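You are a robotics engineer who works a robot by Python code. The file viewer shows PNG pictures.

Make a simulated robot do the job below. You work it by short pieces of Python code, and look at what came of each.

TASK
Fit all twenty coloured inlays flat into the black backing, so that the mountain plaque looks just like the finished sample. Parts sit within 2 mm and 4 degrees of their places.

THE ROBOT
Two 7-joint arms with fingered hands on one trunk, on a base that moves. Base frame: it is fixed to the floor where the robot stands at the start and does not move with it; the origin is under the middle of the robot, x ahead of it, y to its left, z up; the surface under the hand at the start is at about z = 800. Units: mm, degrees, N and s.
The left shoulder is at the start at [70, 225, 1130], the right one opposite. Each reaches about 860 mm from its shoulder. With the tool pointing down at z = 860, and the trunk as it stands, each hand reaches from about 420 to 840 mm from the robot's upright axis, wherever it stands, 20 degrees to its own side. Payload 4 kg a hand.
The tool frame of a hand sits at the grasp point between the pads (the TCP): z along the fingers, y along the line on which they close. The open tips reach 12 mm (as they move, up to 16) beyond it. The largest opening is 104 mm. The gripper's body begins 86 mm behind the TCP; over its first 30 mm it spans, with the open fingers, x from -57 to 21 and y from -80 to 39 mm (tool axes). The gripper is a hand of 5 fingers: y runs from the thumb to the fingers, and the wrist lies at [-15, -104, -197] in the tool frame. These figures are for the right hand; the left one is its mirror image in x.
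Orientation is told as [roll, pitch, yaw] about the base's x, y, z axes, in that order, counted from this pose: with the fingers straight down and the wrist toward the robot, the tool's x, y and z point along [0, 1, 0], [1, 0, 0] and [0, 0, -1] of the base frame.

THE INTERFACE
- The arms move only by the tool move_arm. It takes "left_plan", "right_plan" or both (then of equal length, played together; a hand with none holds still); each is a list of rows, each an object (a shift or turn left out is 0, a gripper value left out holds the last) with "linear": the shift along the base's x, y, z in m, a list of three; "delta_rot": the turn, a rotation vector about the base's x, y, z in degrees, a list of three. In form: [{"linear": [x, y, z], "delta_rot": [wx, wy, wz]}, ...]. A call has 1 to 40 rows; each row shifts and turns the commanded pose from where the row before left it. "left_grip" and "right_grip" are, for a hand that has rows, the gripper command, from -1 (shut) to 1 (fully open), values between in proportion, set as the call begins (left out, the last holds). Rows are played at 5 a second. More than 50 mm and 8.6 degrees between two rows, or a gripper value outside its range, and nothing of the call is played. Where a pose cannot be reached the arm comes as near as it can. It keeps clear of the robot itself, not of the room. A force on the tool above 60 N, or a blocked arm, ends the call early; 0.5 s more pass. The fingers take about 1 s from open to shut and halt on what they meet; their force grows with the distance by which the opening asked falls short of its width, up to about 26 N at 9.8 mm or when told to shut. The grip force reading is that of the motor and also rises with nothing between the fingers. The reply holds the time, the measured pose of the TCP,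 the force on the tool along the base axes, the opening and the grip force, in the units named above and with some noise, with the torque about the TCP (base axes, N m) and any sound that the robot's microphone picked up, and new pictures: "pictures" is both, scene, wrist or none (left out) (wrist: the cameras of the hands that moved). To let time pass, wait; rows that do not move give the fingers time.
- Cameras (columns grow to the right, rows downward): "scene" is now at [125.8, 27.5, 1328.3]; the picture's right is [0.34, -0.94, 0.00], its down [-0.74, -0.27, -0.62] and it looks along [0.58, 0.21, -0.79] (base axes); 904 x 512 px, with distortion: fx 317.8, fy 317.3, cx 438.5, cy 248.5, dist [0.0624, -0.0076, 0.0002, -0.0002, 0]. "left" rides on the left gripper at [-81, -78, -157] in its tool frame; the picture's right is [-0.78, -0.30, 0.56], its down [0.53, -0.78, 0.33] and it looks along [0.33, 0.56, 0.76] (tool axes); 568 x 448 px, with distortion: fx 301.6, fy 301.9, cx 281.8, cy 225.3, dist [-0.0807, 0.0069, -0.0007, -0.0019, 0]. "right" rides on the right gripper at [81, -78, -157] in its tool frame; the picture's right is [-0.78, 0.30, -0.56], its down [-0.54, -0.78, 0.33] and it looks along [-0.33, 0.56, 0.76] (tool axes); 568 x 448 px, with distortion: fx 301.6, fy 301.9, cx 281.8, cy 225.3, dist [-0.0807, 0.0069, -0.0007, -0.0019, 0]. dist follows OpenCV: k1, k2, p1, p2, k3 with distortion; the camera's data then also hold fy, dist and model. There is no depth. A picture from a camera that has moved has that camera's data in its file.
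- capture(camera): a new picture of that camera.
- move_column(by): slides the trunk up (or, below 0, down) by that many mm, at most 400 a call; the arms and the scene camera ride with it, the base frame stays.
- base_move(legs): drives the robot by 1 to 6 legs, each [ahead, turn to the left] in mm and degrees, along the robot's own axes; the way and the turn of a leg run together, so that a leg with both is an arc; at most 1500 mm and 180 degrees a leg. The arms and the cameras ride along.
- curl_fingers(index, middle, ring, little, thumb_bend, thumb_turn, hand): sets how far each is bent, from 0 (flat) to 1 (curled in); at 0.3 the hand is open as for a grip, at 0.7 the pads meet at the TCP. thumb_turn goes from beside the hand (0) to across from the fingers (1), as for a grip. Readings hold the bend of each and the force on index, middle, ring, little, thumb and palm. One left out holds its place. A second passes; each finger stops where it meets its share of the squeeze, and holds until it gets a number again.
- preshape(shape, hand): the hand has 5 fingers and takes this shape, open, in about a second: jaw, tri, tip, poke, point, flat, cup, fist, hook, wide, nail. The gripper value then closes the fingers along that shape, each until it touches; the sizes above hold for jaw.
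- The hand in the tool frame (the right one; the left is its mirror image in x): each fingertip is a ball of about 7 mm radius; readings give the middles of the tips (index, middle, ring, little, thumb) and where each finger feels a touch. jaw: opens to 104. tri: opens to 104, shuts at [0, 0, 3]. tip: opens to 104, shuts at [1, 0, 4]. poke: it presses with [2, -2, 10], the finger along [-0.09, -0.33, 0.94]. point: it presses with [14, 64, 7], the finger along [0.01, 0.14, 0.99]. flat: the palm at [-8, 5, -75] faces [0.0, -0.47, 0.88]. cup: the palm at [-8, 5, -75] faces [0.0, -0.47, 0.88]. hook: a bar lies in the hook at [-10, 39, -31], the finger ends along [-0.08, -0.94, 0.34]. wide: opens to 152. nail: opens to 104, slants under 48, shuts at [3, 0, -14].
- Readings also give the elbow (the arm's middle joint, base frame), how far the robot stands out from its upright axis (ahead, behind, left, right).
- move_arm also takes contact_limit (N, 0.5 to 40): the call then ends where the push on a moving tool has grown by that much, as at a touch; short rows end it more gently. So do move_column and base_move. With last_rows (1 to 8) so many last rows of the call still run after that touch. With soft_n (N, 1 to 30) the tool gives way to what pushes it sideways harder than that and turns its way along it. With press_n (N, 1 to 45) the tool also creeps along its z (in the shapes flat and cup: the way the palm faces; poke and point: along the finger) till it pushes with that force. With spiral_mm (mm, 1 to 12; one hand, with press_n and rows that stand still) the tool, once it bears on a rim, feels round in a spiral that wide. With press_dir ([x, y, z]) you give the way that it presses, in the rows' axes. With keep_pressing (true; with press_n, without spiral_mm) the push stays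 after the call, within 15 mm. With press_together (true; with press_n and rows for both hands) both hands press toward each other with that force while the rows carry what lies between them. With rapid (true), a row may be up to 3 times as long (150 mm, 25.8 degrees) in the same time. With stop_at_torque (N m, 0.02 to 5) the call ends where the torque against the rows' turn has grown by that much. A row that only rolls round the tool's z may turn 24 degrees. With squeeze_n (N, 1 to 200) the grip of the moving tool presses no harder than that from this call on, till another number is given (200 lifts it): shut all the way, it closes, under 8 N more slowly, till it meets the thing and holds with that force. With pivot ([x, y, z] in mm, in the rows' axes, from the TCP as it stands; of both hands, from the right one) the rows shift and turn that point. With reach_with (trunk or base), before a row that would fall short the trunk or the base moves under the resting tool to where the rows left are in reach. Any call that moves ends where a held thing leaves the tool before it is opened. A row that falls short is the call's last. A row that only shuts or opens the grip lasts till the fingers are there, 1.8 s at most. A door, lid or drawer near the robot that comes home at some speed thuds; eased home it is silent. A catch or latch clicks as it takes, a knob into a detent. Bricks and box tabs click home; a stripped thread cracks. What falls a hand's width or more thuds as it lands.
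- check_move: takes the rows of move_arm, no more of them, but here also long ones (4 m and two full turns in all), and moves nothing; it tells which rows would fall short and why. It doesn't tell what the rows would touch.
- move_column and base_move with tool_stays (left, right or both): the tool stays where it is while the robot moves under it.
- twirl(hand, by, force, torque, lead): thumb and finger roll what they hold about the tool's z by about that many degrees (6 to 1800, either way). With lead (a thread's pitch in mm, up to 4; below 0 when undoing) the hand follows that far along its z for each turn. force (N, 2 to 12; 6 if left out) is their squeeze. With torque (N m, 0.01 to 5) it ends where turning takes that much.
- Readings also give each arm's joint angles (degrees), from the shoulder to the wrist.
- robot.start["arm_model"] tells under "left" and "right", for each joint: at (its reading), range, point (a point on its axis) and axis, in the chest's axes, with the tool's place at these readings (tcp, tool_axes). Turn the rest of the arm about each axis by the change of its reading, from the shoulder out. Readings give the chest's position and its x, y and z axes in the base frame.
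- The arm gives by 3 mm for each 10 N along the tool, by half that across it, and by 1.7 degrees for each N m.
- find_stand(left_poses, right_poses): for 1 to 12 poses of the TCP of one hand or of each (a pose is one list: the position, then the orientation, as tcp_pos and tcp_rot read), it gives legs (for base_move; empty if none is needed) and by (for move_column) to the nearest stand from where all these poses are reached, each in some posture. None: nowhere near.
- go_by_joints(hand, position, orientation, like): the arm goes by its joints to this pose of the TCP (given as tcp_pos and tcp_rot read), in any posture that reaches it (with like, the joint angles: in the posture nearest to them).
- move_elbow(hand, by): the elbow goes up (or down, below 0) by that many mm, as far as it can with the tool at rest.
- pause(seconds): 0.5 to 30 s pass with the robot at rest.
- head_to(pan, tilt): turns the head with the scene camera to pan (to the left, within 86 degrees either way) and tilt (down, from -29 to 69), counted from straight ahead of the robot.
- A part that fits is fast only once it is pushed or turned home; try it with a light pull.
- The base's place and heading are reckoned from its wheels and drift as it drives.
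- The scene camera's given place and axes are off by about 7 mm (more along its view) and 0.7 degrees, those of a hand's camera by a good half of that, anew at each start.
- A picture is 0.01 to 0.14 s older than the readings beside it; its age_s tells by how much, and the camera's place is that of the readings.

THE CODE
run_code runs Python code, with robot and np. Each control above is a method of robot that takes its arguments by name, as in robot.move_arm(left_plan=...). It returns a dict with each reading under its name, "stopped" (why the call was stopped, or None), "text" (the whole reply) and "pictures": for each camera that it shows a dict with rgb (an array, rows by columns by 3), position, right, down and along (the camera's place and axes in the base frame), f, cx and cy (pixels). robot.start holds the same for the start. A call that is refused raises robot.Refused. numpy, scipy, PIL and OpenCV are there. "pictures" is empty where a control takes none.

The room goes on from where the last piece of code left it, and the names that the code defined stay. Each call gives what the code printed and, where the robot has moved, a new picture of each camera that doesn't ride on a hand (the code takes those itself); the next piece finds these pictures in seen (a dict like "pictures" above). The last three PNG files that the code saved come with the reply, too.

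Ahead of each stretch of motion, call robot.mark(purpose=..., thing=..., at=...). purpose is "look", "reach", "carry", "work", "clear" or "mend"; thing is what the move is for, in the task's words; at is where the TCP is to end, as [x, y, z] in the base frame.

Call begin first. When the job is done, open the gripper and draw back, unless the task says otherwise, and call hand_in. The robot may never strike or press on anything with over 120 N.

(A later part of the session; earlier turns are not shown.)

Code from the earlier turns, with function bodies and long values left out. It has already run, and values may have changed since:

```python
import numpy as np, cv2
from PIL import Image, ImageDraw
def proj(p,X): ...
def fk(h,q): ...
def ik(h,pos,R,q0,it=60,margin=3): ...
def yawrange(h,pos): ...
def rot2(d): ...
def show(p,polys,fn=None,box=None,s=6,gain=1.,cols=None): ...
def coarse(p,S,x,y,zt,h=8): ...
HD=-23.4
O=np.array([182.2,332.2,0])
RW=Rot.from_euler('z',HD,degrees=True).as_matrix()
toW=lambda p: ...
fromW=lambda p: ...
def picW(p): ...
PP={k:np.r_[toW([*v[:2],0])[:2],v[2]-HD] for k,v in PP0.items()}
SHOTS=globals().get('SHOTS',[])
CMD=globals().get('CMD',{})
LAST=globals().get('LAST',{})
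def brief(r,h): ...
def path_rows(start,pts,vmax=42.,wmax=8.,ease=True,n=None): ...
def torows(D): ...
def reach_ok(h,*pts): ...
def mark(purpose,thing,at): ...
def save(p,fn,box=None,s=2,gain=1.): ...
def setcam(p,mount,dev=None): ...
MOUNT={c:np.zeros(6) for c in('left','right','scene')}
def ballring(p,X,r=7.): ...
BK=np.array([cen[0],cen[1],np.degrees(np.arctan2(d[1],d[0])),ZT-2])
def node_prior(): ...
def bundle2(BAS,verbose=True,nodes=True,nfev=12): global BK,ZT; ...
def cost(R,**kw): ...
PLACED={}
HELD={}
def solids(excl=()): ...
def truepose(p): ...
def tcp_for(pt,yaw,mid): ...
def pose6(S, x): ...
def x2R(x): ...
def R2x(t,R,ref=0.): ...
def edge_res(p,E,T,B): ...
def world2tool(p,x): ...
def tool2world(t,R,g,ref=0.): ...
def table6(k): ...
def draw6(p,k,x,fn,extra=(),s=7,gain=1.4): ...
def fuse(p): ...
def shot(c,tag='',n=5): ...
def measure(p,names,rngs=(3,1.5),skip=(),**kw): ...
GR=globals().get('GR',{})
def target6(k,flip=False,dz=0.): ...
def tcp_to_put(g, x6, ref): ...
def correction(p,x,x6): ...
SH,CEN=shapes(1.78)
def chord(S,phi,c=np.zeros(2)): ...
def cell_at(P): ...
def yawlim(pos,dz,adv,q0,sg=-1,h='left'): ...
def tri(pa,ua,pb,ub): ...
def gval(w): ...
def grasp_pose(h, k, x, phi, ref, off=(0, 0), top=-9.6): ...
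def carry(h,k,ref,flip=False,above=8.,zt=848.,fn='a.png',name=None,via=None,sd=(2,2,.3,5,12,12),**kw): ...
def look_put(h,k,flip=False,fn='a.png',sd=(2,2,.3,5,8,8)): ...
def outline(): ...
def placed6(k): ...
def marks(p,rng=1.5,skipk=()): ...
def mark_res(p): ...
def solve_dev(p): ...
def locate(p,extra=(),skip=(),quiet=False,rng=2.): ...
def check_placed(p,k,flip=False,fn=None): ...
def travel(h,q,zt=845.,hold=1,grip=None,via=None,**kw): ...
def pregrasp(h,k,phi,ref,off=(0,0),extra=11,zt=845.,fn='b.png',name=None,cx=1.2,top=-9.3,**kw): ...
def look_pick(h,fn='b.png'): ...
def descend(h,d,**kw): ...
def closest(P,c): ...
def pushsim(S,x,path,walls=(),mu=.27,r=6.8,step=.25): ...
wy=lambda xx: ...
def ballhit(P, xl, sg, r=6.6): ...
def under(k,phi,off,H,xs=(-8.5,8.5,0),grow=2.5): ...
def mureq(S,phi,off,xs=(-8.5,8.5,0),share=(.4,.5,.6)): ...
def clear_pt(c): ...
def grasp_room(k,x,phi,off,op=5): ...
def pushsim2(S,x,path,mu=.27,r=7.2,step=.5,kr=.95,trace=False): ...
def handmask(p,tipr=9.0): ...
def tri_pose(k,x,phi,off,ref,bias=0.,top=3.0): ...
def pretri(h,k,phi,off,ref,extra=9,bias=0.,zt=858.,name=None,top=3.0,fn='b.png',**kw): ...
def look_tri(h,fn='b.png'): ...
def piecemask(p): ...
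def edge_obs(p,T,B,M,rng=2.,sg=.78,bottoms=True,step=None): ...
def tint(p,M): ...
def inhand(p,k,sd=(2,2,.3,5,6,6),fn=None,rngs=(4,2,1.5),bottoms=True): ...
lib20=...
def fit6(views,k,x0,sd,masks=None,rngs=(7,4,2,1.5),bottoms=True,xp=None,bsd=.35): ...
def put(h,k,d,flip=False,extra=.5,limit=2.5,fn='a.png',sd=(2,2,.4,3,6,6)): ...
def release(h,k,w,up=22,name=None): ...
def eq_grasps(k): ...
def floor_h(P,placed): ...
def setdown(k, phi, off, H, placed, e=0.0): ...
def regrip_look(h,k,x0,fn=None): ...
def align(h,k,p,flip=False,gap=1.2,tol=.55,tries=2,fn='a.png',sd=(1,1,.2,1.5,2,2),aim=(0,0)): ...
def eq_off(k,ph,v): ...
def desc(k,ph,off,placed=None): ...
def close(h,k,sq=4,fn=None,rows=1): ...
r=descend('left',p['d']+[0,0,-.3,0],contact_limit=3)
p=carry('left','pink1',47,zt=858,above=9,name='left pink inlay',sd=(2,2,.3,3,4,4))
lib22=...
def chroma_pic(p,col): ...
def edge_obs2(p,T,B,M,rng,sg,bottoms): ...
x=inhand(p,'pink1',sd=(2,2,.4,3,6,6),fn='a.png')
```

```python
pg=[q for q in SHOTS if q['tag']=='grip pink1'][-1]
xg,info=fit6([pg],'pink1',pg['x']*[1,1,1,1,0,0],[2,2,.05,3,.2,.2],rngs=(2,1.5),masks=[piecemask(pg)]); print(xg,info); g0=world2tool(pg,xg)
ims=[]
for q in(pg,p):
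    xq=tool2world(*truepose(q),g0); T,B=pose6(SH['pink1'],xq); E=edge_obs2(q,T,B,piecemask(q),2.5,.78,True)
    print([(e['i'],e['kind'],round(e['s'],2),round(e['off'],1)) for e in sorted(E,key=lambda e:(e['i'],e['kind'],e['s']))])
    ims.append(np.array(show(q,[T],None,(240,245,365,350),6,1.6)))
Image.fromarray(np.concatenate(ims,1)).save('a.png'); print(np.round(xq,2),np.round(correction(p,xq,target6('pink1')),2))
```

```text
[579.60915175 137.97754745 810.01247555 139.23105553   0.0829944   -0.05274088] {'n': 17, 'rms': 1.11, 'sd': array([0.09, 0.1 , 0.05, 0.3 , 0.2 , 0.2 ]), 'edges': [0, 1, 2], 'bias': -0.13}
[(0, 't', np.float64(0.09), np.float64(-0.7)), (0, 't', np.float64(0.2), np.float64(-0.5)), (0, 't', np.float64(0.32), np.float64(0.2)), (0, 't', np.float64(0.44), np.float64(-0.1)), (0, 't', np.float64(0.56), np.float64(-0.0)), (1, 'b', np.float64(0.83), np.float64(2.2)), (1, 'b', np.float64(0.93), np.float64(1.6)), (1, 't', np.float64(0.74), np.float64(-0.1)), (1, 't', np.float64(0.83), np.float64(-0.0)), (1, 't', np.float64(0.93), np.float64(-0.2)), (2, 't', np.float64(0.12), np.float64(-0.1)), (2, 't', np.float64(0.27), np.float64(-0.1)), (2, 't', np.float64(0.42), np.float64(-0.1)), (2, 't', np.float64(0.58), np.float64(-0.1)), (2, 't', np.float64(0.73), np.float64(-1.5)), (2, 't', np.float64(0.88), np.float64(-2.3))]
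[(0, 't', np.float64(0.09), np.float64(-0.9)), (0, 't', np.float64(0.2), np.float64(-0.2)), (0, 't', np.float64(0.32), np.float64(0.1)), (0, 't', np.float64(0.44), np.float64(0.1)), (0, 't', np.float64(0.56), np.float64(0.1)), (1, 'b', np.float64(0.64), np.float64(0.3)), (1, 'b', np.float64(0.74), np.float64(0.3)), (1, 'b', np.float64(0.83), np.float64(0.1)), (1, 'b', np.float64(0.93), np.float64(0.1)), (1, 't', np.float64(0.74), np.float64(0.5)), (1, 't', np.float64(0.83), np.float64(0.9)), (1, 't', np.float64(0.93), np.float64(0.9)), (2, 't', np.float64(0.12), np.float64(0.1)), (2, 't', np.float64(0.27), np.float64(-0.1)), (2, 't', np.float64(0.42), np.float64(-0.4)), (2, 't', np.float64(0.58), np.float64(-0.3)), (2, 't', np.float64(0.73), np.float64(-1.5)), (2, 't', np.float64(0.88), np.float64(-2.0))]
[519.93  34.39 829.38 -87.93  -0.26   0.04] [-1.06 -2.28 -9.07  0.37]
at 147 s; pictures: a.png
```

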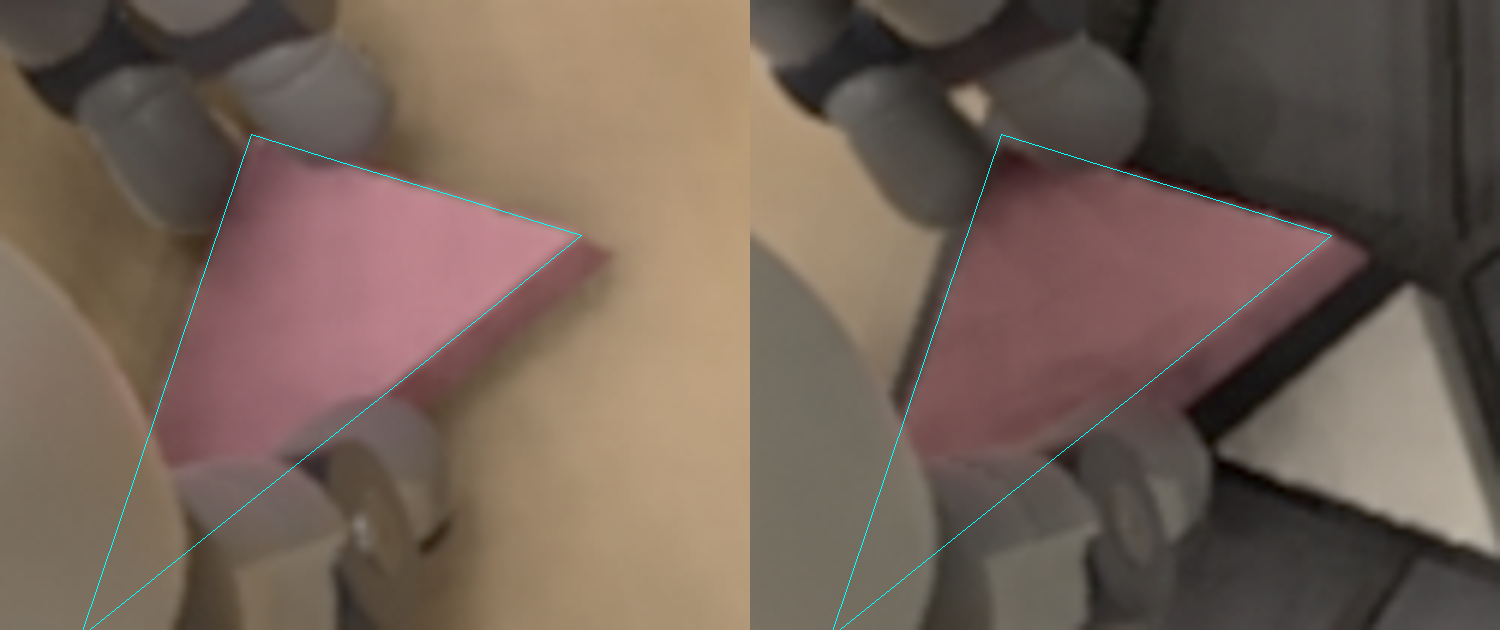

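```python
_pm=piecemask
def piecemask(p):
    M=_pm(p)
    if p.get('shape')!='tri': return M
    M=M.astype(np.uint8); q=dict(p); setcam(q,MOUNT[p['cam']])
    for i in(0,1): cv2.fillConvexPoly(M,np.round(proj(q,ballring(q,q['tcp']+q['R']@p['tips'][i],8.3))).astype(np.int32),0)
    return M>0
def regrip_look(h,k,x0,fn=None):
    p=shot(h,'grip '+k); locate(p,extra=[pose6(SH[k],x0)]); M=piecemask(p)
    x,info=fit6([p],k,x0,[5,5,.05,8,.4,.4],rngs=(7,4,2,1.5),masks=[M],bottoms=False); GR[h]=world2tool(p,x); p['x']=x
    print('gripped',k,np.round(x-table6(k),2),info,'in tool',np.round(GR[h][0],2))
    if fn: draw6(tint(p,M),k,x,fn)
    return p
xg,info=fit6([pg],'pink1',pg['x']*[1,1,1,1,0,0],[2,2,.05,3,.2,.2],rngs=(2,1.5),masks=[piecemask(pg)],bottoms=False); print(xg,info); GR['left']=world2tool(pg,xg)
x=inhand(p,'pink1',sd=(1,1,.25,1,1,1)); p['d']=correction(p,x,target6('pink1')); print(p['d'])
p=align('left','pink1',p,tries=1,sd=(.5,.5,.1,.5,.5,.5))
```

```text
[579.75402204 137.96902325 810.01197643 139.38600885  -0.00982453   0.0049544 ] {'n': 9, 'rms': 0.4, 'sd': array([0.13, 0.14, 0.05, 0.42, 0.2 , 0.2 ]), 'edges': [0, 1, 2], 'bias': 0.01}
locate dev [-0.54 -0.1  -0.06  0.04  0.03 -0.13] sd [0.04 0.03 0.06] ribs 23 1.14 edges 33 1.56 {} true-cmd [0.99 2.35 0.08] [-0.11 -0.1  -0.21]
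held [519.68  34.17 829.34 -87.57   0.63   0.08] change [-0.15 -0.33 -0.03  0.21  0.87  0.14] {'n': 14, 'rms': 0.68, 'sd': array([0.15, 0.18, 0.24, 0.37, 0.8 , 0.7 ]), 'edges': [0, 1, 2], 'bias': 0.18}
[-0.81557338 -2.08602889 -9.03248886  0.01252091]
locate dev [-0.1  -0.49 -0.02  0.01 -0.02  0.05] sd [0.04 0.03 0.06] ribs 25 1.07 edges 32 1.69 {} true-cmd [0.26 2.38 0.18] [-0.05 -0.06  0.09]
held [518.16  32.11 825.94 -87.19   0.79   0.28] change [0.02 0.02 0.   0.07 0.15 0.13] {'n': 10, 'rms': 0.66, 'sd': array([0.12, 0.09, 0.1 , 0.3 , 0.48, 0.47]), 'edges': [0, 1, 2], 'bias': 0.22}
to go [ 0.71 -0.07 -5.63 -0.36] in tool [ 3.59 -4.03  4.28]
at 148 s; pictures: scene, a.png
```

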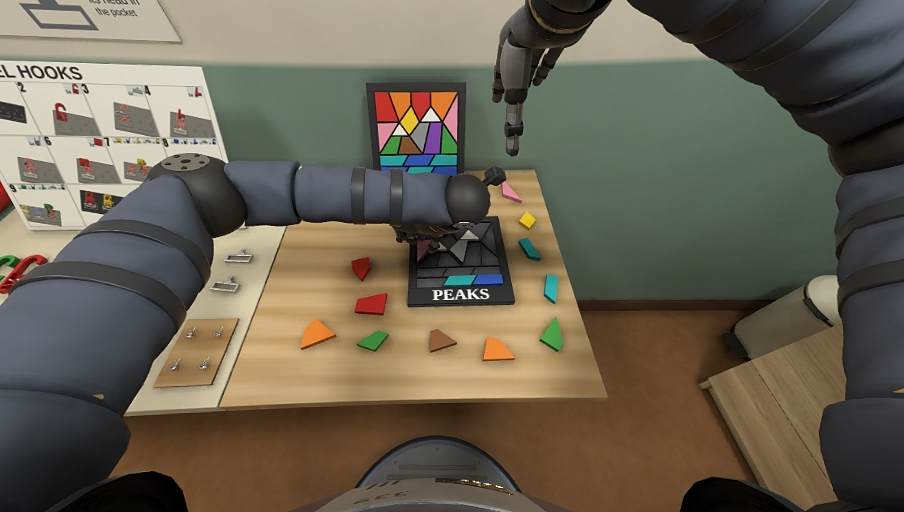

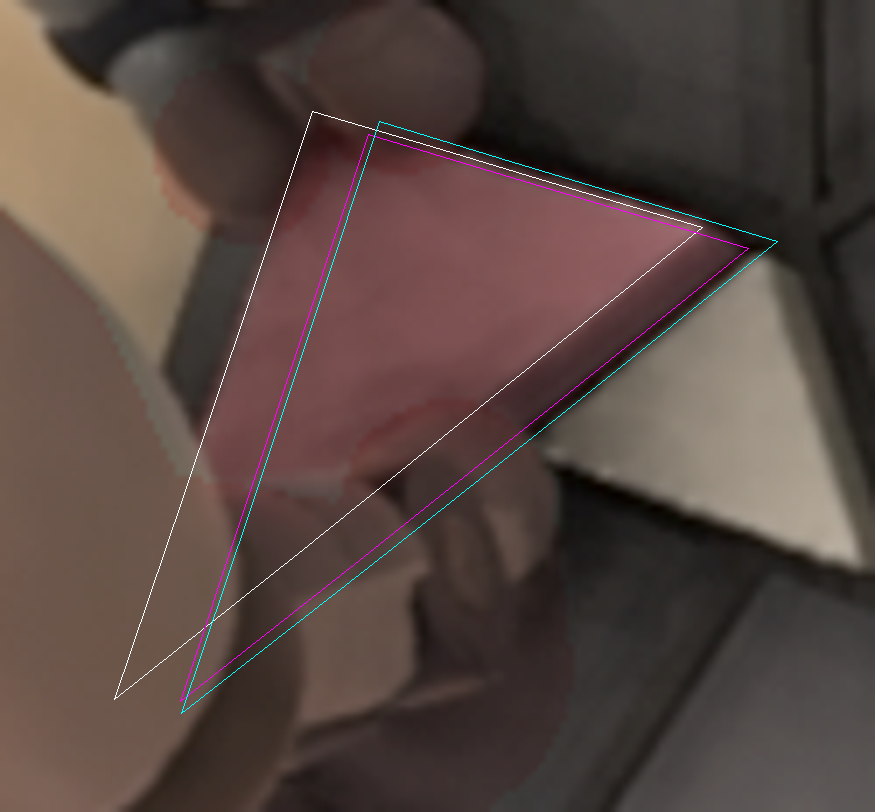

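```python
def markrep(p):
    for k_,E in p['E']: print(k_,[(e['i'],round(float(v),1)) for e,v in zip(E,edge_res(p,E,*(outline() if k_=='outline' else pose6(SH[k_],placed6(k_))))*[e['sd'] for e in E])])
markrep(p); GR['left']=p['g']
p=put('left','pink1',[.65,0,p['d'][2],0],sd=(1,1,.3,2,4,4))
```

```text
outline [(2, -0.7), (2, -0.7), (2, -0.6), (2, -0.6), (2, -0.7), (2, -0.6), (2, -0.2), (3, 0.2), (3, 0.1), (3, 0.1), (3, -0.0)]
white1 [(1, -0.2), (1, -0.2), (2, -0.5), (2, -0.6)]
grey [(0, -0.7), (0, -0.3), (1, -0.4), (1, -0.2), (1, -0.0), (2, -0.1), (2, 0.5), (2, 0.8), (2, 1.1), (3, -0.2)]
white2 [(0, 0.2), (0, -0.2), (1, 0.4), (1, -0.0), (1, -0.1), (2, -0.8), (2, -0.7)]
t149.6 left tcp [525.5  32.5 825.1] rpy [-0.  -0.1 46.3] cmd [525.5  32.5 825.1  46.3] F [-0.5  1.   0.1] w 21.2 gf 3.0 tips [-9.2, 15.3, 4.9] [1.3, -21.2, 3.4] ff [2.3, 1.5, 0.0, 0.0, 2.4, 0.0] stop stopped in row 6 (left hand): the force on the tool changed by as much as was asked; the commanded pose now lies on the row's line, as far along as the tool got
    {'left_touch': [[-4.9, 12.8, 5.0], [9.1, 16.5, 8.7], None, None, [1.2, -14.8, 4.9]], "left joints allow a turn about the tool's z of": [100.0, -60.0]}
locate dev [-0.65 -0.23  0.42  0.03  0.    0.06] sd [0.04 0.03 0.06] ribs 23 1.12 edges 29 1.74 {} true-cmd [-0.4   0.29  0.58] [-0.04 -0.15  0.08]
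held [519.49  32.48 821.39 -87.94   0.18   0.48] change [-0.26  0.15 -0.01 -0.75 -0.68  0.24] {'n': 10, 'rms': 0.34, 'sd': array([0.19, 0.21, 0.29, 0.57, 1.8 , 1.59]), 'edges': [0, 1, 2], 'bias': -0.18}
off target [ 0.62  0.41  1.08 -0.38  0.18  0.48]
at 150 s; pictures: scene, a.png
```

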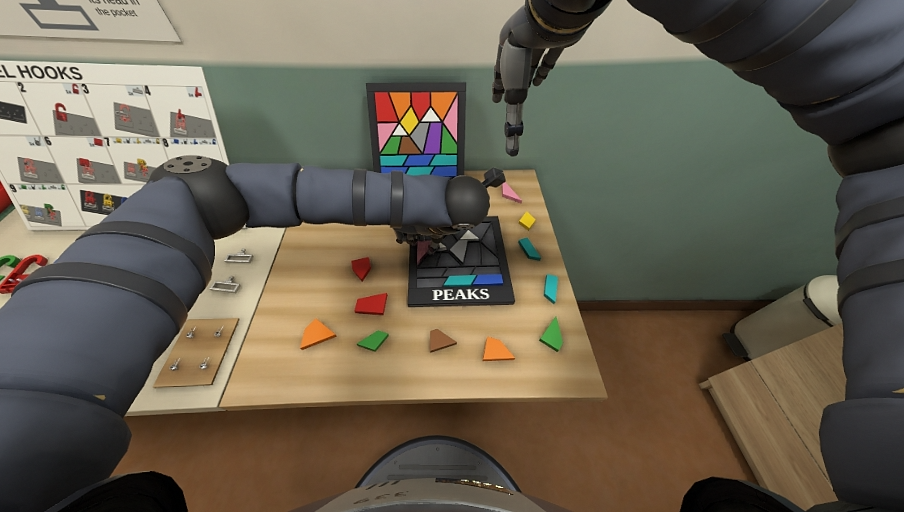

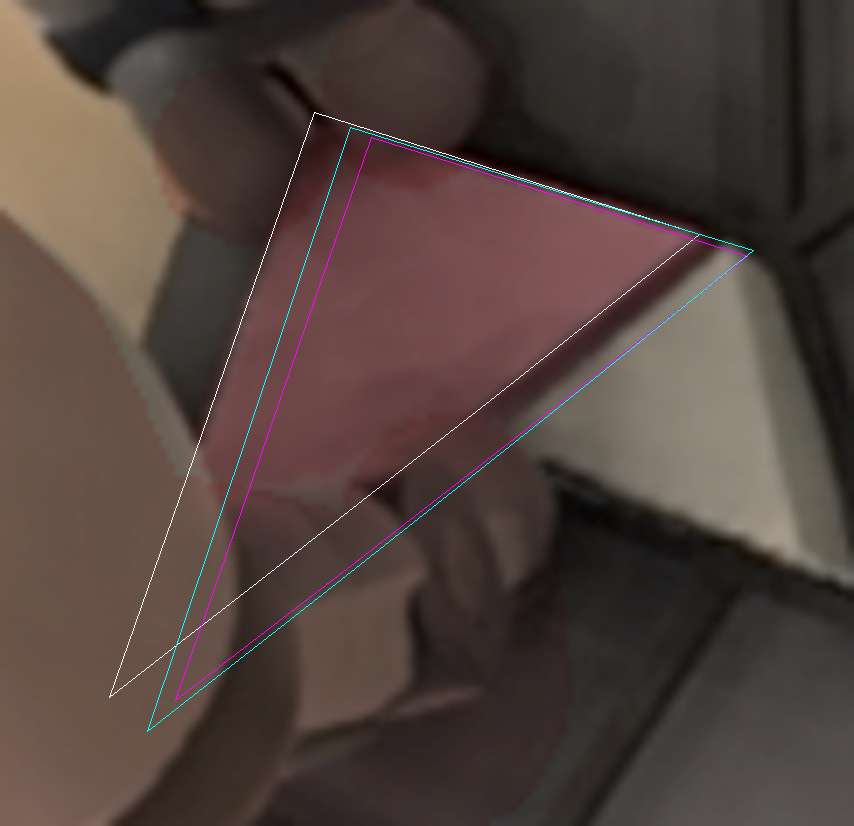

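```python
print(CMD, HELD.keys() if isinstance(HELD,dict) else HELD, PLACED)
print(brief(LAST['r'],'left'))
```

```text
{'left': array([525.52184827,  32.48133291, 825.1       ,  46.3       ]), 'right': array([ 503.35959827,  -84.00044539, 1110.2       ,    0.1       ])} dict_keys(['left']) {'tealM': array([443.04138047, -39.01559788, -87.71407284]), 'blue3': array([445.57739813, -93.49400624, -87.18749622]), 'white1': array([523.33950964,   1.84809946, -86.32074644]), 'grey': array([517.3493434 , -41.02065388, -87.59372039]), 'white2': array([552.88904269, -61.14096976, -86.58822331])}
t149.6 left tcp [525.5  32.5 825.1] rpy [-0.  -0.1 46.3] cmd [525.5  32.5 825.1  46.3] F [-0.5  1.   0.1] w 21.2 gf 3.0 tips [-9.2, 15.3, 4.9] [1.3, -21.2, 3.4] ff [2.3, 1.5, 0.0, 0.0, 2.4, 0.0] stop stopped in row 6 (left hand): the force on the tool changed by as much as was asked; the commanded pose now lies on the row's line, as far along as the tool got
    {'left_touch': [[-4.9, 12.8, 5.0], [9.1, 16.5, 8.7], None, None, [1.2, -14.8, 4.9]], "left joints allow a turn about the tool's z of": [100.0, -60.0]}
None
at 150 s; pictures: none, as the robot has not moved
```

```python
r=release('left','pink1',30,up=28,name='left pink inlay'); p=shot('left','after pink1'); print(check_placed(p,'pink1',fn='a.png'))
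ps=shot('scene','s'); save(ps,'c.png')
```

```text
locate dev [-0.46 -0.55  0.41  0.   -0.01  0.06] sd [0.05 0.04 0.06] ribs 27 1.01 edges 36 1.64 {'purple': 0.18, 'blue1': 0.07, 'red1': 0.16} true-cmd [-0.64 -0.81  0.3 ] [-0.14 -0.12  0.13]
placed pink1 flat fit [-0.04  0.35  0.1 ] 14 0.51 [0, 1, 2] free [-0.04  0.36 -0.02  0.33  0.31  1.12] 0.42 [0.17 0.52 0.96 0.3  1.86 0.91]
(array([518.82454426,  32.42539835, 820.3094112 , -87.45267114,   0.00028296,   0.00300259]), array([518.8261224 ,  32.43838644, 820.29240259, -87.22225705,   0.31051453,   1.11564165]))
at 152 s; pictures: scene, a.png, c.png
```

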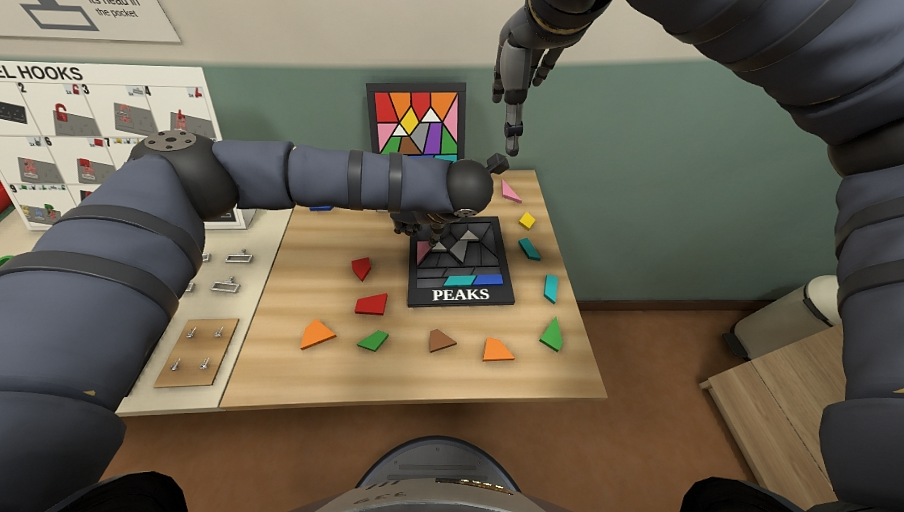

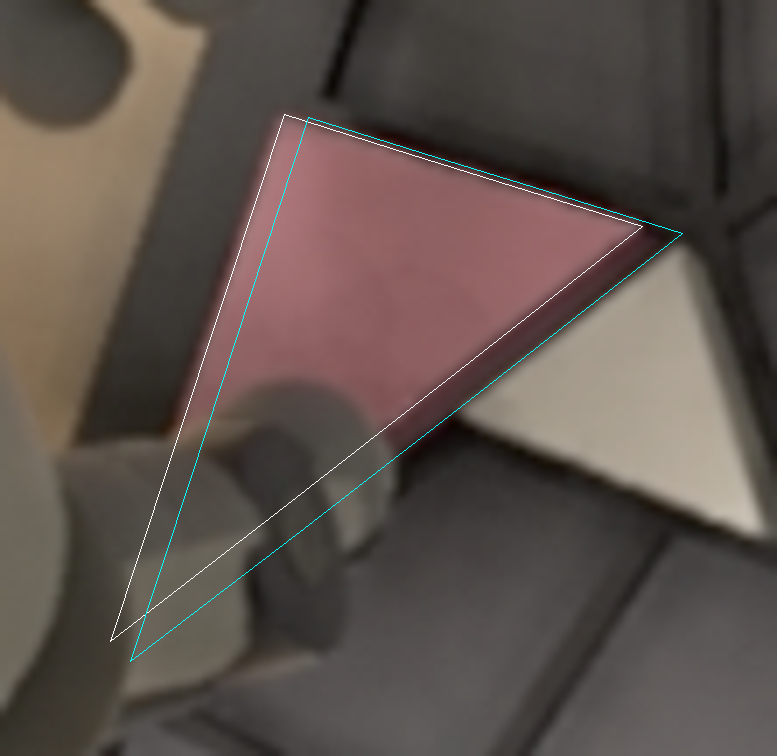

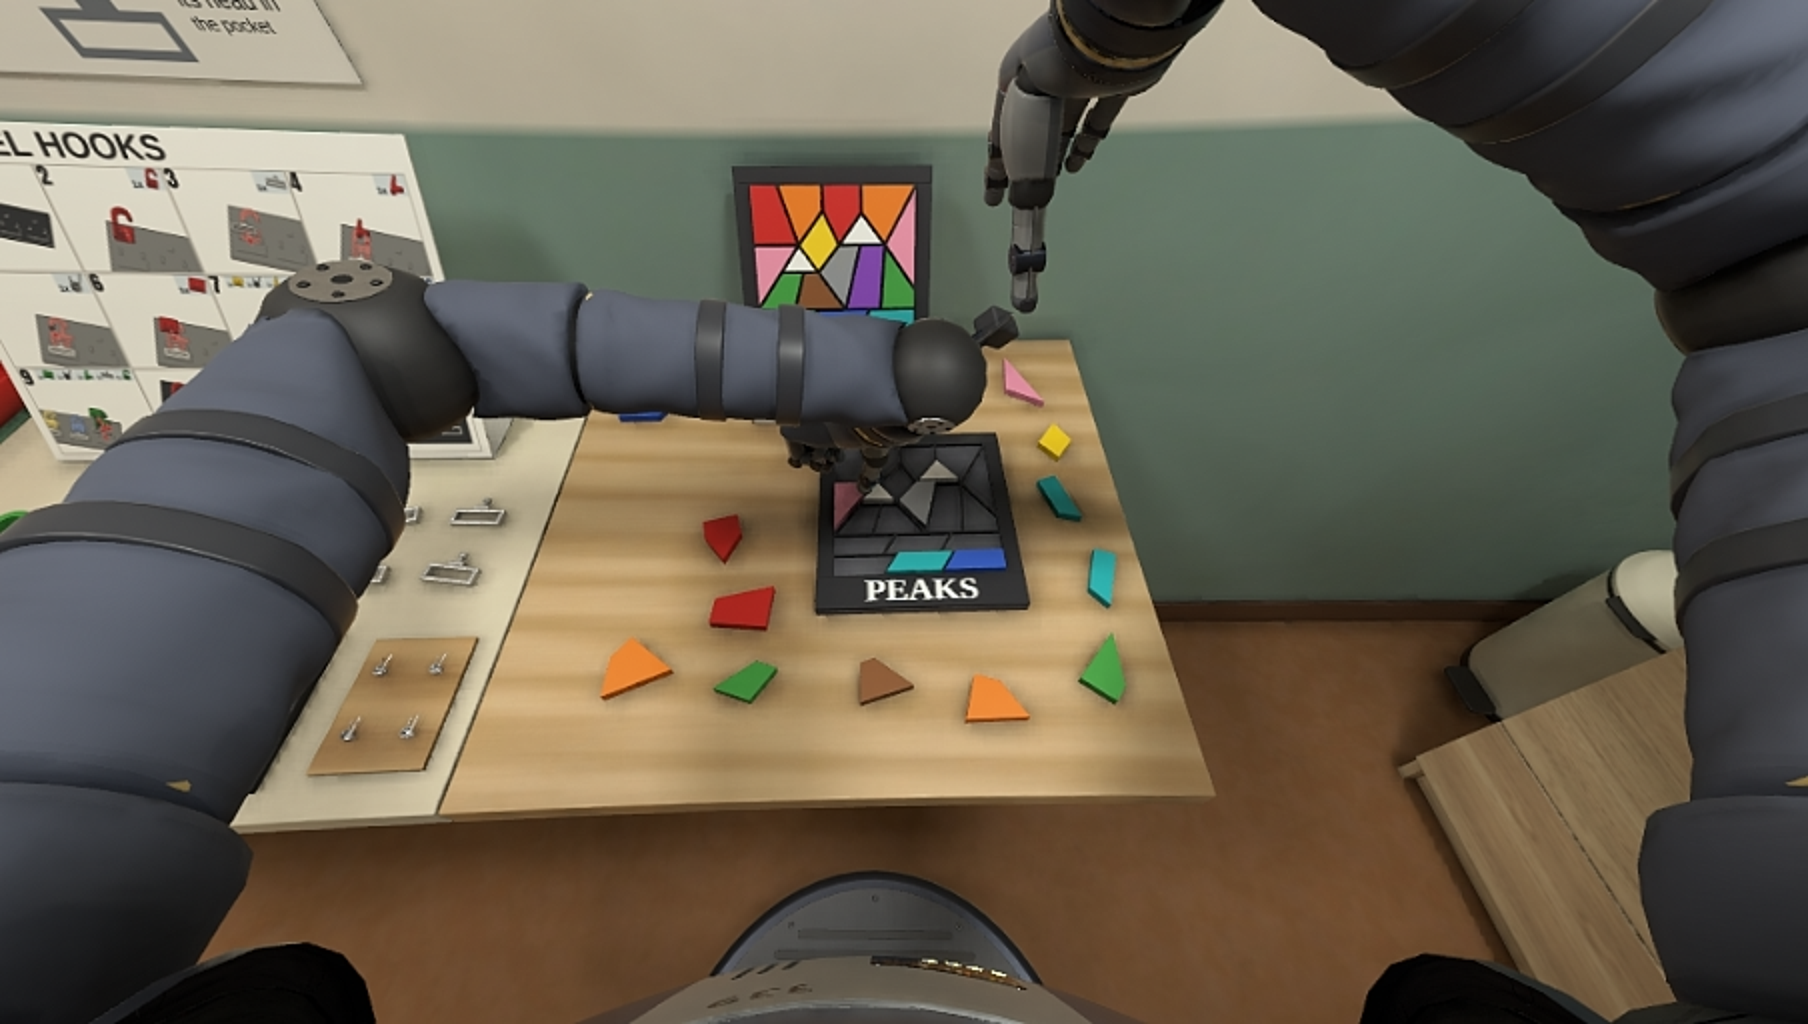

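```python
import inspect
import cv2
from PIL import Image
def pocketW(k):
    c=rot2(BK[2])@np.array(CEN[k])+np.array(BK[:2]); return c
def polyW(k,x,y,th): return (rot2(th)@np.array(SH[k]).T).T+np.array([x,y])
def drawmap(fn='a.png',x0=260,x1=790,y0=-260,y1=330,s=2.2,extra=None):
    Wd=int((y1-y0)*s);Hh=int((x1-x0)*s); im=np.full((Hh,Wd,3),235,np.uint8)
    def px(P): P=np.atleast_2d(P); return np.c_[(y1-P[:,1])*s,(x1-P[:,0])*s].round().astype(np.int32)
    for k in SH:
        c=pocketW(k); Pk=polyW(k,c[0],c[1],BK[2])
        if k in PLACED: cv2.fillPoly(im,[px(Pk)],(150,150,150))
        cv2.polylines(im,[px(Pk)],True,(0,0,0),1,cv2.LINE_AA); u=px(c)[0]; cv2.putText(im,k,(int(u[0])-22,int(u[1])+4),0,0.42,(200,0,0),1,cv2.LINE_AA)
        if k not in PLACED:
            Pk=polyW(k,*PP[k]); cv2.polylines(im,[px(Pk)],True,(0,0,200),1,cv2.LINE_AA); u=px(PP[k][:2])[0]; cv2.putText(im,k,(int(u[0])-22,int(u[1])+4),0,0.42,(0,0,200),1,cv2.LINE_AA)
    for R_ in ([(643,-55),(781,-55),(781,150),(643,150)],[(394,-138),(616,-138),(616,66),(394,66)]):
        cv2.polylines(im,[px(np.array(R_,float))],True,(0,120,0),1)
    if extra: extra(im,px)
    Image.fromarray(im).save(fn)
print(np.round(rot2(30),2))
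drawmap('a.png'); drawmap('b.png',400,640,-160,90,4.5)
import dis
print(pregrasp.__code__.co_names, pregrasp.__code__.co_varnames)
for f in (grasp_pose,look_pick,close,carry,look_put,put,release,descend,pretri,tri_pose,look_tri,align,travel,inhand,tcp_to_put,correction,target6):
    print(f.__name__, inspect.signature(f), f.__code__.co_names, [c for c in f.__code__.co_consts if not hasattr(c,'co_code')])
```

```text
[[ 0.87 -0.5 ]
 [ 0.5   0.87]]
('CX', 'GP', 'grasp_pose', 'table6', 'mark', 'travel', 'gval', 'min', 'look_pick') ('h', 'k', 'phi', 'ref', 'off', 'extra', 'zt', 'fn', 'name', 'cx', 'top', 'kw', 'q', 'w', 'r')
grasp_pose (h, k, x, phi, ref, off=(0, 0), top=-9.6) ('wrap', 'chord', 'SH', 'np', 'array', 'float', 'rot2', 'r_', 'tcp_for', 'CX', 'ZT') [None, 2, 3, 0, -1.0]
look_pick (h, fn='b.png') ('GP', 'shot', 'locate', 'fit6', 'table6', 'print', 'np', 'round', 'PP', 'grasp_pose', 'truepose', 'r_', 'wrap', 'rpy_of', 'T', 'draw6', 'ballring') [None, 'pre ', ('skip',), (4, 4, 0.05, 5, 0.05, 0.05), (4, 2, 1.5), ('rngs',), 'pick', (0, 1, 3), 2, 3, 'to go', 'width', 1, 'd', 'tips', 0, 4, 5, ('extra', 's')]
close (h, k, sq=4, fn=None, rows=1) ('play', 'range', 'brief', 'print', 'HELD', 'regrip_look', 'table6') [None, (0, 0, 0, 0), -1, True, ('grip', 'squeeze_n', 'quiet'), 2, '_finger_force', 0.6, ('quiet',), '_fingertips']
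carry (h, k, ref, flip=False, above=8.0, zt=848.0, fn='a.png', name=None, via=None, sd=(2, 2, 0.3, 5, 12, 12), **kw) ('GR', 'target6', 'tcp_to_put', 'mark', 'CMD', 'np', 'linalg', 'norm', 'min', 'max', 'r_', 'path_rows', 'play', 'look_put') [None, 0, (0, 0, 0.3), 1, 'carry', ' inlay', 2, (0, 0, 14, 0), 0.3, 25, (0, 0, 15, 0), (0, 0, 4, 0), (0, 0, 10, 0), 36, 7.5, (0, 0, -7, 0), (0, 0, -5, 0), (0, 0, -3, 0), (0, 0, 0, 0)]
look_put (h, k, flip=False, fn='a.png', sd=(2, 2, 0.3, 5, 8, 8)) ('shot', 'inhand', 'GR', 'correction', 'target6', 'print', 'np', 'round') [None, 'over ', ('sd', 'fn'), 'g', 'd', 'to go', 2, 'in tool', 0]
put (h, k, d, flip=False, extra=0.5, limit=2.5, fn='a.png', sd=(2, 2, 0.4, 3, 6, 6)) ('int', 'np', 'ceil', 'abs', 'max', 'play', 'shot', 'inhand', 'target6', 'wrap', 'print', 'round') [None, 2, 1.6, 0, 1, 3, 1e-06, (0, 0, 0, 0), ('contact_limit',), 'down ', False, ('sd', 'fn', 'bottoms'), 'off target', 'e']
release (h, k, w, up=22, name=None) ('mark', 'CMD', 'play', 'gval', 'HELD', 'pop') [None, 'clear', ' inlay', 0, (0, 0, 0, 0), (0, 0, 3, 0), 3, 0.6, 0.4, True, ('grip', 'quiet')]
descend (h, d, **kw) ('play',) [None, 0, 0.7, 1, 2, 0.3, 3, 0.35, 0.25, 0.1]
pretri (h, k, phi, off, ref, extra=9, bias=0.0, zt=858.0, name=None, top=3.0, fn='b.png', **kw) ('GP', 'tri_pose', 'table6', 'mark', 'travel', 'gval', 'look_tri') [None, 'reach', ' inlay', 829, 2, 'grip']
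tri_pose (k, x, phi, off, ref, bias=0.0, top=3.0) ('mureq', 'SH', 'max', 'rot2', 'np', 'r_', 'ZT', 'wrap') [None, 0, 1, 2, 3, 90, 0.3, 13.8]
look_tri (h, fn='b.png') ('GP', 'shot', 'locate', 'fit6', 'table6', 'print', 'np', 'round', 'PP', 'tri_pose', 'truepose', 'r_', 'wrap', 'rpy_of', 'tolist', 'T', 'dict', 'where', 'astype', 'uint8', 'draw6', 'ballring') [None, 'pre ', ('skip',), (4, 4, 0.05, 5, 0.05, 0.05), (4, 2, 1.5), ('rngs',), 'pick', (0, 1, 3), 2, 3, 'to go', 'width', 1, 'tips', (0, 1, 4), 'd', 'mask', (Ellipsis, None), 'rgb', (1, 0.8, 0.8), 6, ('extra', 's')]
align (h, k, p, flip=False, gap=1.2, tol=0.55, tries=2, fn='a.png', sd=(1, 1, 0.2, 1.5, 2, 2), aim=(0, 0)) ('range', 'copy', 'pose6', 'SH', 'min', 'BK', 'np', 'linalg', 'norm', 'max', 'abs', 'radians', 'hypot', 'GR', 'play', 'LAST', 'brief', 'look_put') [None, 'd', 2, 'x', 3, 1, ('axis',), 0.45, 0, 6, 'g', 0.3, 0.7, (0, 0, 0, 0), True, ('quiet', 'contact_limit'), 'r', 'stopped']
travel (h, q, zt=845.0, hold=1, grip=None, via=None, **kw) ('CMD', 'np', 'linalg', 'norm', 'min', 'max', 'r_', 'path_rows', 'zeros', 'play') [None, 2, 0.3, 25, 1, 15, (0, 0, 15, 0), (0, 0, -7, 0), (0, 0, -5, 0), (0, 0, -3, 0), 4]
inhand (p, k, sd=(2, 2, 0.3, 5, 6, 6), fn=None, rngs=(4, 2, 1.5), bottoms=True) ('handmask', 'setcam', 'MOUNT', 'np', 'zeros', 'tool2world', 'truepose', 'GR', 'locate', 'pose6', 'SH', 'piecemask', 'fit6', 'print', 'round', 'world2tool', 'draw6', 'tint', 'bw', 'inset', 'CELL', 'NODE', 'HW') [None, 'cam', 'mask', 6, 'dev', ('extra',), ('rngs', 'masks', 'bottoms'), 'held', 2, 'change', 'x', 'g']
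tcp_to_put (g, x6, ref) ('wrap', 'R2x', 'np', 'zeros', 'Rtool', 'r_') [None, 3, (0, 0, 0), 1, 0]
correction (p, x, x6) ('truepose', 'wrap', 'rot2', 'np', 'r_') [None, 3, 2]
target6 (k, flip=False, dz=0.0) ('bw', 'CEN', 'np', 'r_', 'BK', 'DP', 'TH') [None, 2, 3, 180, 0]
at 152 s; pictures: a.png, b.png
```

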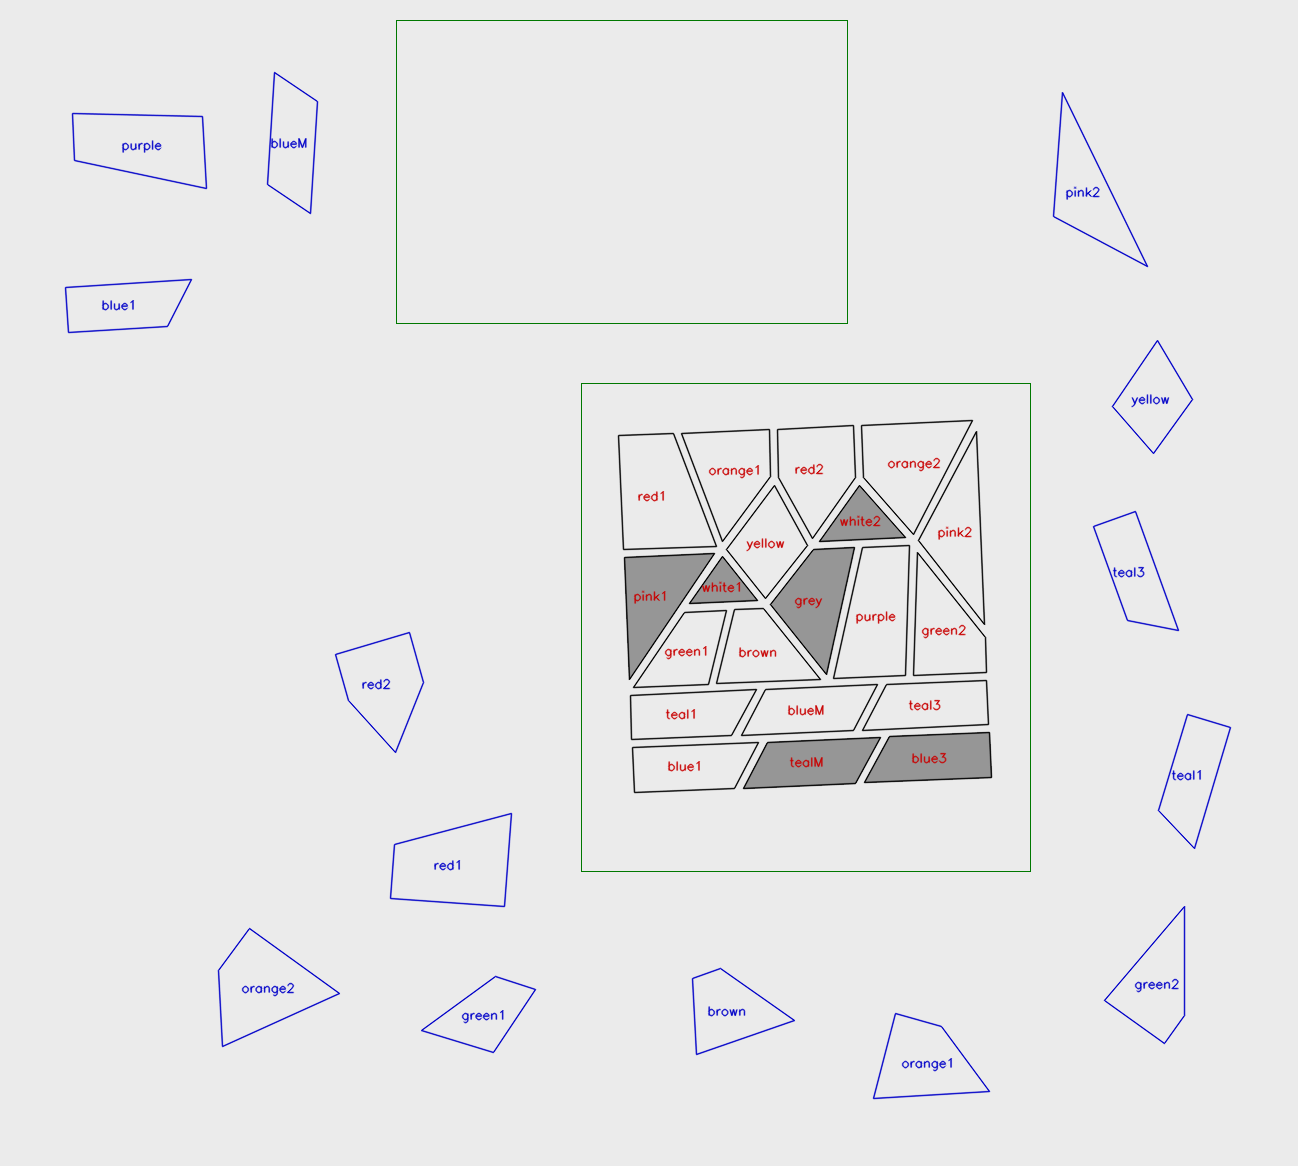

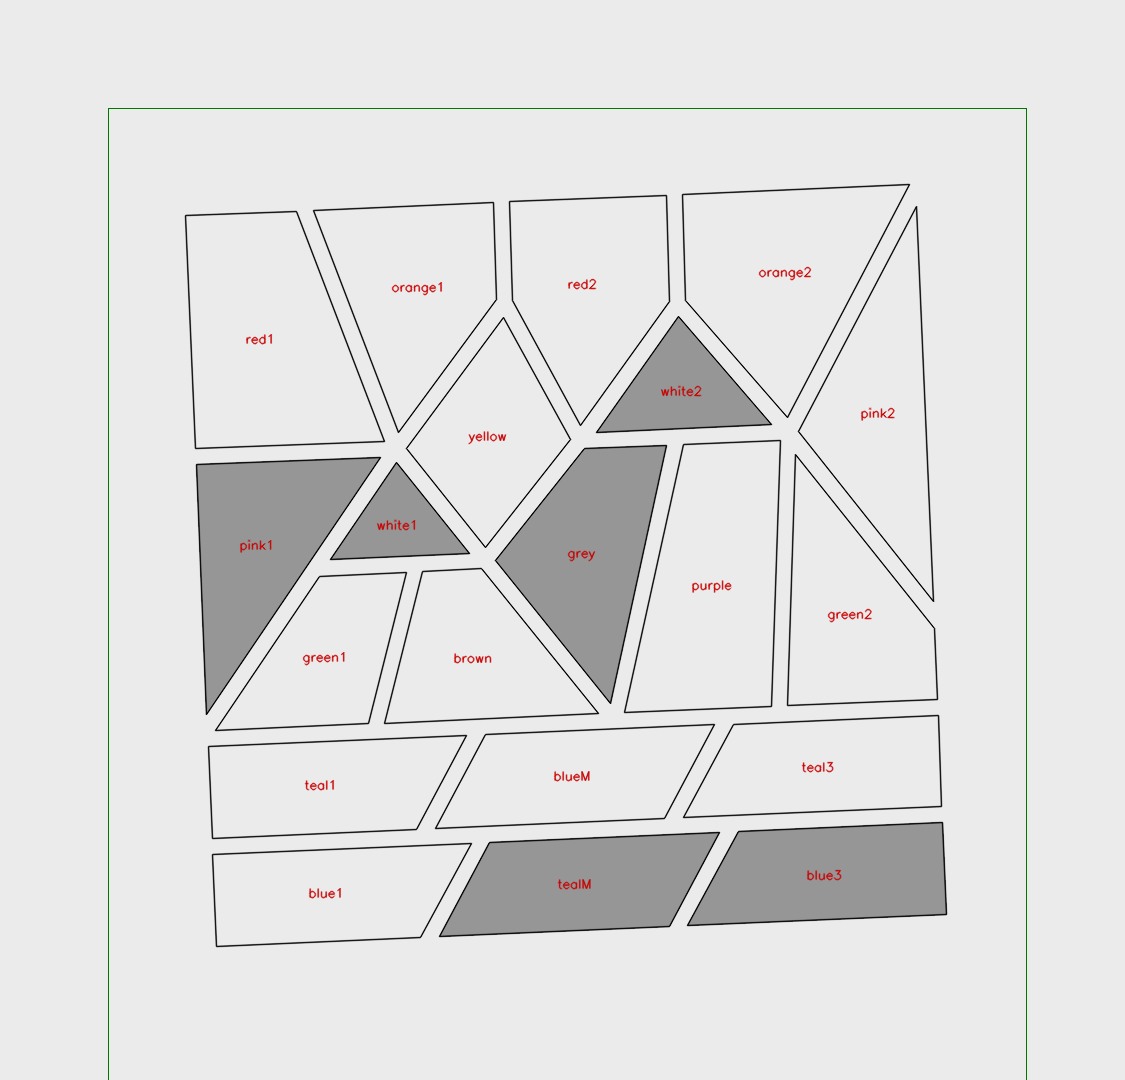

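```python
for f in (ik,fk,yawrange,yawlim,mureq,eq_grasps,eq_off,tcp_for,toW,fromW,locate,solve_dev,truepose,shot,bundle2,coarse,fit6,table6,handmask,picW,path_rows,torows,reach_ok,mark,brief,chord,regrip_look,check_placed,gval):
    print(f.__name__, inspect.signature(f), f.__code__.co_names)
print(O,HD,RW)
print(LAST['r']['text'])
q=tri_pose('orange2',table6('orange2') if table6.__code__.co_argcount==1 else None,145,1.3,19,top=3.6); print(q)
```

```text
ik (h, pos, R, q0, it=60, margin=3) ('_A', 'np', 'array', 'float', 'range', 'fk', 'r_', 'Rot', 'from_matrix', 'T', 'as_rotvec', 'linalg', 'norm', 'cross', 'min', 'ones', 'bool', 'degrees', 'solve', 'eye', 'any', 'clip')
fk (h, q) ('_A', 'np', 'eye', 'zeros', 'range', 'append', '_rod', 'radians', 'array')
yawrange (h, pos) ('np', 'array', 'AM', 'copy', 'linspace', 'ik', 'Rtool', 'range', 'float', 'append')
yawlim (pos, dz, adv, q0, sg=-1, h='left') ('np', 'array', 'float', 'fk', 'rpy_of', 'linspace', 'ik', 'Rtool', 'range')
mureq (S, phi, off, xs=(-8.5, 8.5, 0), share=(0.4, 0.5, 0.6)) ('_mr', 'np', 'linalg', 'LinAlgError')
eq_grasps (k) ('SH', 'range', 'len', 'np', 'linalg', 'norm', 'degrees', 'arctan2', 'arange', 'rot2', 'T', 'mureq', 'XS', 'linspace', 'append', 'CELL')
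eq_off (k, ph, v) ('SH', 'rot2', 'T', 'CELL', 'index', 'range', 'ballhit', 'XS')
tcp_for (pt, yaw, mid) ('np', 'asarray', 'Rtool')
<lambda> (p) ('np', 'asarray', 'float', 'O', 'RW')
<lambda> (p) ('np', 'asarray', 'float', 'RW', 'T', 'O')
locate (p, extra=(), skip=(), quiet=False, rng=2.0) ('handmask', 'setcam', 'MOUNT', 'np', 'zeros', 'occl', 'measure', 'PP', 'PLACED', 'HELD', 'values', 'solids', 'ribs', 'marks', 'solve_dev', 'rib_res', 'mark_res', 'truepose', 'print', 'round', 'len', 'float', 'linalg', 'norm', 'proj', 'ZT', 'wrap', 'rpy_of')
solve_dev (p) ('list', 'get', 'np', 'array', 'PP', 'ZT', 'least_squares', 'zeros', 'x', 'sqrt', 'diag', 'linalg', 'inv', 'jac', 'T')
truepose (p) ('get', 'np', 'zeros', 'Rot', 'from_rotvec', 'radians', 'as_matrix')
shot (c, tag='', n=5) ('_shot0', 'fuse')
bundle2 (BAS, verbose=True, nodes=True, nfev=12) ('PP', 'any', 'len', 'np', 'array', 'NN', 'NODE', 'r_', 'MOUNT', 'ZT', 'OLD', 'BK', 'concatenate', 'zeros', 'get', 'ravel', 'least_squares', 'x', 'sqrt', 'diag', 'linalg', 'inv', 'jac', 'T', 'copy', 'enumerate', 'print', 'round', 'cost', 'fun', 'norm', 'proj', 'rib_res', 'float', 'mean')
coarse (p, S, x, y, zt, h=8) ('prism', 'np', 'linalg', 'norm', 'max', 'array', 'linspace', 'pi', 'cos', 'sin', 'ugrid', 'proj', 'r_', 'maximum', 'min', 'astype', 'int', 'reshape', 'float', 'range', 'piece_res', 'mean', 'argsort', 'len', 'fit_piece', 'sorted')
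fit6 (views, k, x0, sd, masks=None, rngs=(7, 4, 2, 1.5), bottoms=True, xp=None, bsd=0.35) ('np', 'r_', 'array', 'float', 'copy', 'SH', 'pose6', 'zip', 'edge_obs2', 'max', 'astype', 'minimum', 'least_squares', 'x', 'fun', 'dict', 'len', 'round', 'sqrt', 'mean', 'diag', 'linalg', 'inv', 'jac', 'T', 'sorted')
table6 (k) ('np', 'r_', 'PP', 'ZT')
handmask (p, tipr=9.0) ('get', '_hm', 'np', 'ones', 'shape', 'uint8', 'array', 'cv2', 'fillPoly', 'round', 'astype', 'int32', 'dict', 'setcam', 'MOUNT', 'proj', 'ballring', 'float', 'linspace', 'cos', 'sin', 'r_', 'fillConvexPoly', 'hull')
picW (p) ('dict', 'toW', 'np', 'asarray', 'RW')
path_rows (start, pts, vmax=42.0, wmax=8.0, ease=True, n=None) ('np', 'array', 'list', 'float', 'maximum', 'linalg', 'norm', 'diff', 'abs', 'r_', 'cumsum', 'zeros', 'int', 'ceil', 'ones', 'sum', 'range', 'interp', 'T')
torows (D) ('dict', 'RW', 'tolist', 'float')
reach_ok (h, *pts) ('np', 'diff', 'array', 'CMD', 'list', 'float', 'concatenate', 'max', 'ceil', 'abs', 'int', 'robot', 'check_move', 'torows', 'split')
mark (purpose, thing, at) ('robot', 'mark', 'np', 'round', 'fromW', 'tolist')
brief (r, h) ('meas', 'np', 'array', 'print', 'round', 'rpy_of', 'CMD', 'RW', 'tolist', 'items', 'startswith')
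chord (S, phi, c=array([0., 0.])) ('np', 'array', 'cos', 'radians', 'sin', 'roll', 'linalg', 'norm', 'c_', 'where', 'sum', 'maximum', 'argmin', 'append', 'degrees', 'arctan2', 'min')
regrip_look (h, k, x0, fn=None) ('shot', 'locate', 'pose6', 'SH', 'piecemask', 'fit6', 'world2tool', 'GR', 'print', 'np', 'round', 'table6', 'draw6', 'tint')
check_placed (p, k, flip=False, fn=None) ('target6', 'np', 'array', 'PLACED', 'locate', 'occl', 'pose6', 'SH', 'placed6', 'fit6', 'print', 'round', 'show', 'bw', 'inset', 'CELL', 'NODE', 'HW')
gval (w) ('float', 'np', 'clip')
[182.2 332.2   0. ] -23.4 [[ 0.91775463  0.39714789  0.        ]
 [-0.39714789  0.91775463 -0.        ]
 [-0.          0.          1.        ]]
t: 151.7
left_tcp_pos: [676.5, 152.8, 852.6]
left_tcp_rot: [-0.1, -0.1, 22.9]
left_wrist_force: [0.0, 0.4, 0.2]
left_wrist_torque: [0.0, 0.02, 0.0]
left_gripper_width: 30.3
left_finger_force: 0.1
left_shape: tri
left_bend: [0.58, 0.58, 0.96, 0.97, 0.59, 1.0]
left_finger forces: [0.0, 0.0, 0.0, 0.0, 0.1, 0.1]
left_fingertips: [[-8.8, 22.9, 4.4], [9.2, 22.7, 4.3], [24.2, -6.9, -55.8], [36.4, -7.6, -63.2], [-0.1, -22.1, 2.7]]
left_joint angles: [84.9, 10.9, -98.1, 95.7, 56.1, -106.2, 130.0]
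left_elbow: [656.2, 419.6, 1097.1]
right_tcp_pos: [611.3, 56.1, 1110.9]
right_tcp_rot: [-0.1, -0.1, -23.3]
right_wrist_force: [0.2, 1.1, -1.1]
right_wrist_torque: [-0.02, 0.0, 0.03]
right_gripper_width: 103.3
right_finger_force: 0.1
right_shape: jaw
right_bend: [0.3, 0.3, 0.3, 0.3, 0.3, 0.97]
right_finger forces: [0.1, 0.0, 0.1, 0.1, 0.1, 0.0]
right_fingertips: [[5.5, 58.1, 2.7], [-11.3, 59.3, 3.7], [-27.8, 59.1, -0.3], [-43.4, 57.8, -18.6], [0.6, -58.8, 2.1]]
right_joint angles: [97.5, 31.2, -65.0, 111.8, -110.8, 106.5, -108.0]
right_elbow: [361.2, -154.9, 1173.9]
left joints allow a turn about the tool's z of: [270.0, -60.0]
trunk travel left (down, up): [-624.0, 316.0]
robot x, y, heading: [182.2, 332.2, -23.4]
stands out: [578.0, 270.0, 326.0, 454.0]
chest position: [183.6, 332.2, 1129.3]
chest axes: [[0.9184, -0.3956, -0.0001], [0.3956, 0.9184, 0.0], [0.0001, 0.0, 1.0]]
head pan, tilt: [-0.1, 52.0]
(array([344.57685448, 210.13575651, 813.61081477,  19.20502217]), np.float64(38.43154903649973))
at 152 s; pictures: none, as the robot has not moved
```

```python
def rk(h,*pts):
    P_=np.array([CMD[h]]+[list(q) for q in pts],float); D=np.diff(P_,axis=0)
    r=robot.check_move(**{h+'_plan':torows(D)}); return r['text']
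print(rk('left',[450,100,858,35],[344.6,210,835,19.2],[344.6,210,813.6,19.2])[:900])
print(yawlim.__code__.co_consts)
q0=LAST['r']['left_joint angles']
for nm,pos in [('orange2',(344,210,814)),('green1',(329,110,800)),('brown',(330,-1,800)),('orange1',(310,-90,800)),('red1',(397,123,800)),('pocket',(580,-83,825))]:
    print(nm,[ (dz,yawlim(pos,dz,0,q0,-1),yawlim(pos,dz,0,q0,1)) for dz in (0,50,100)])
```

```text
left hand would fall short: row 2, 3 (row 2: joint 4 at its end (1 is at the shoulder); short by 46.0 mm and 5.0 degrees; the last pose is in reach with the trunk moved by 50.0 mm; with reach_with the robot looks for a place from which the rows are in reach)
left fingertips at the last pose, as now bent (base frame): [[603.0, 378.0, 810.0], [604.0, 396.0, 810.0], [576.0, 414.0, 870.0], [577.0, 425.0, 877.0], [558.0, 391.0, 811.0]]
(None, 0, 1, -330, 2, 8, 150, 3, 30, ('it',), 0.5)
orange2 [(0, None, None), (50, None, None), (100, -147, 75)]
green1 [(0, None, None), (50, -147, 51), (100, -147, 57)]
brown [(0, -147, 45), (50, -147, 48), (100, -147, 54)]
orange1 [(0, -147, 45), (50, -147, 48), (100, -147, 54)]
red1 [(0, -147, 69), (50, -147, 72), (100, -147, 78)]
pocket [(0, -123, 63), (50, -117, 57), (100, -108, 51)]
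at 152 s; pictures: scene
```

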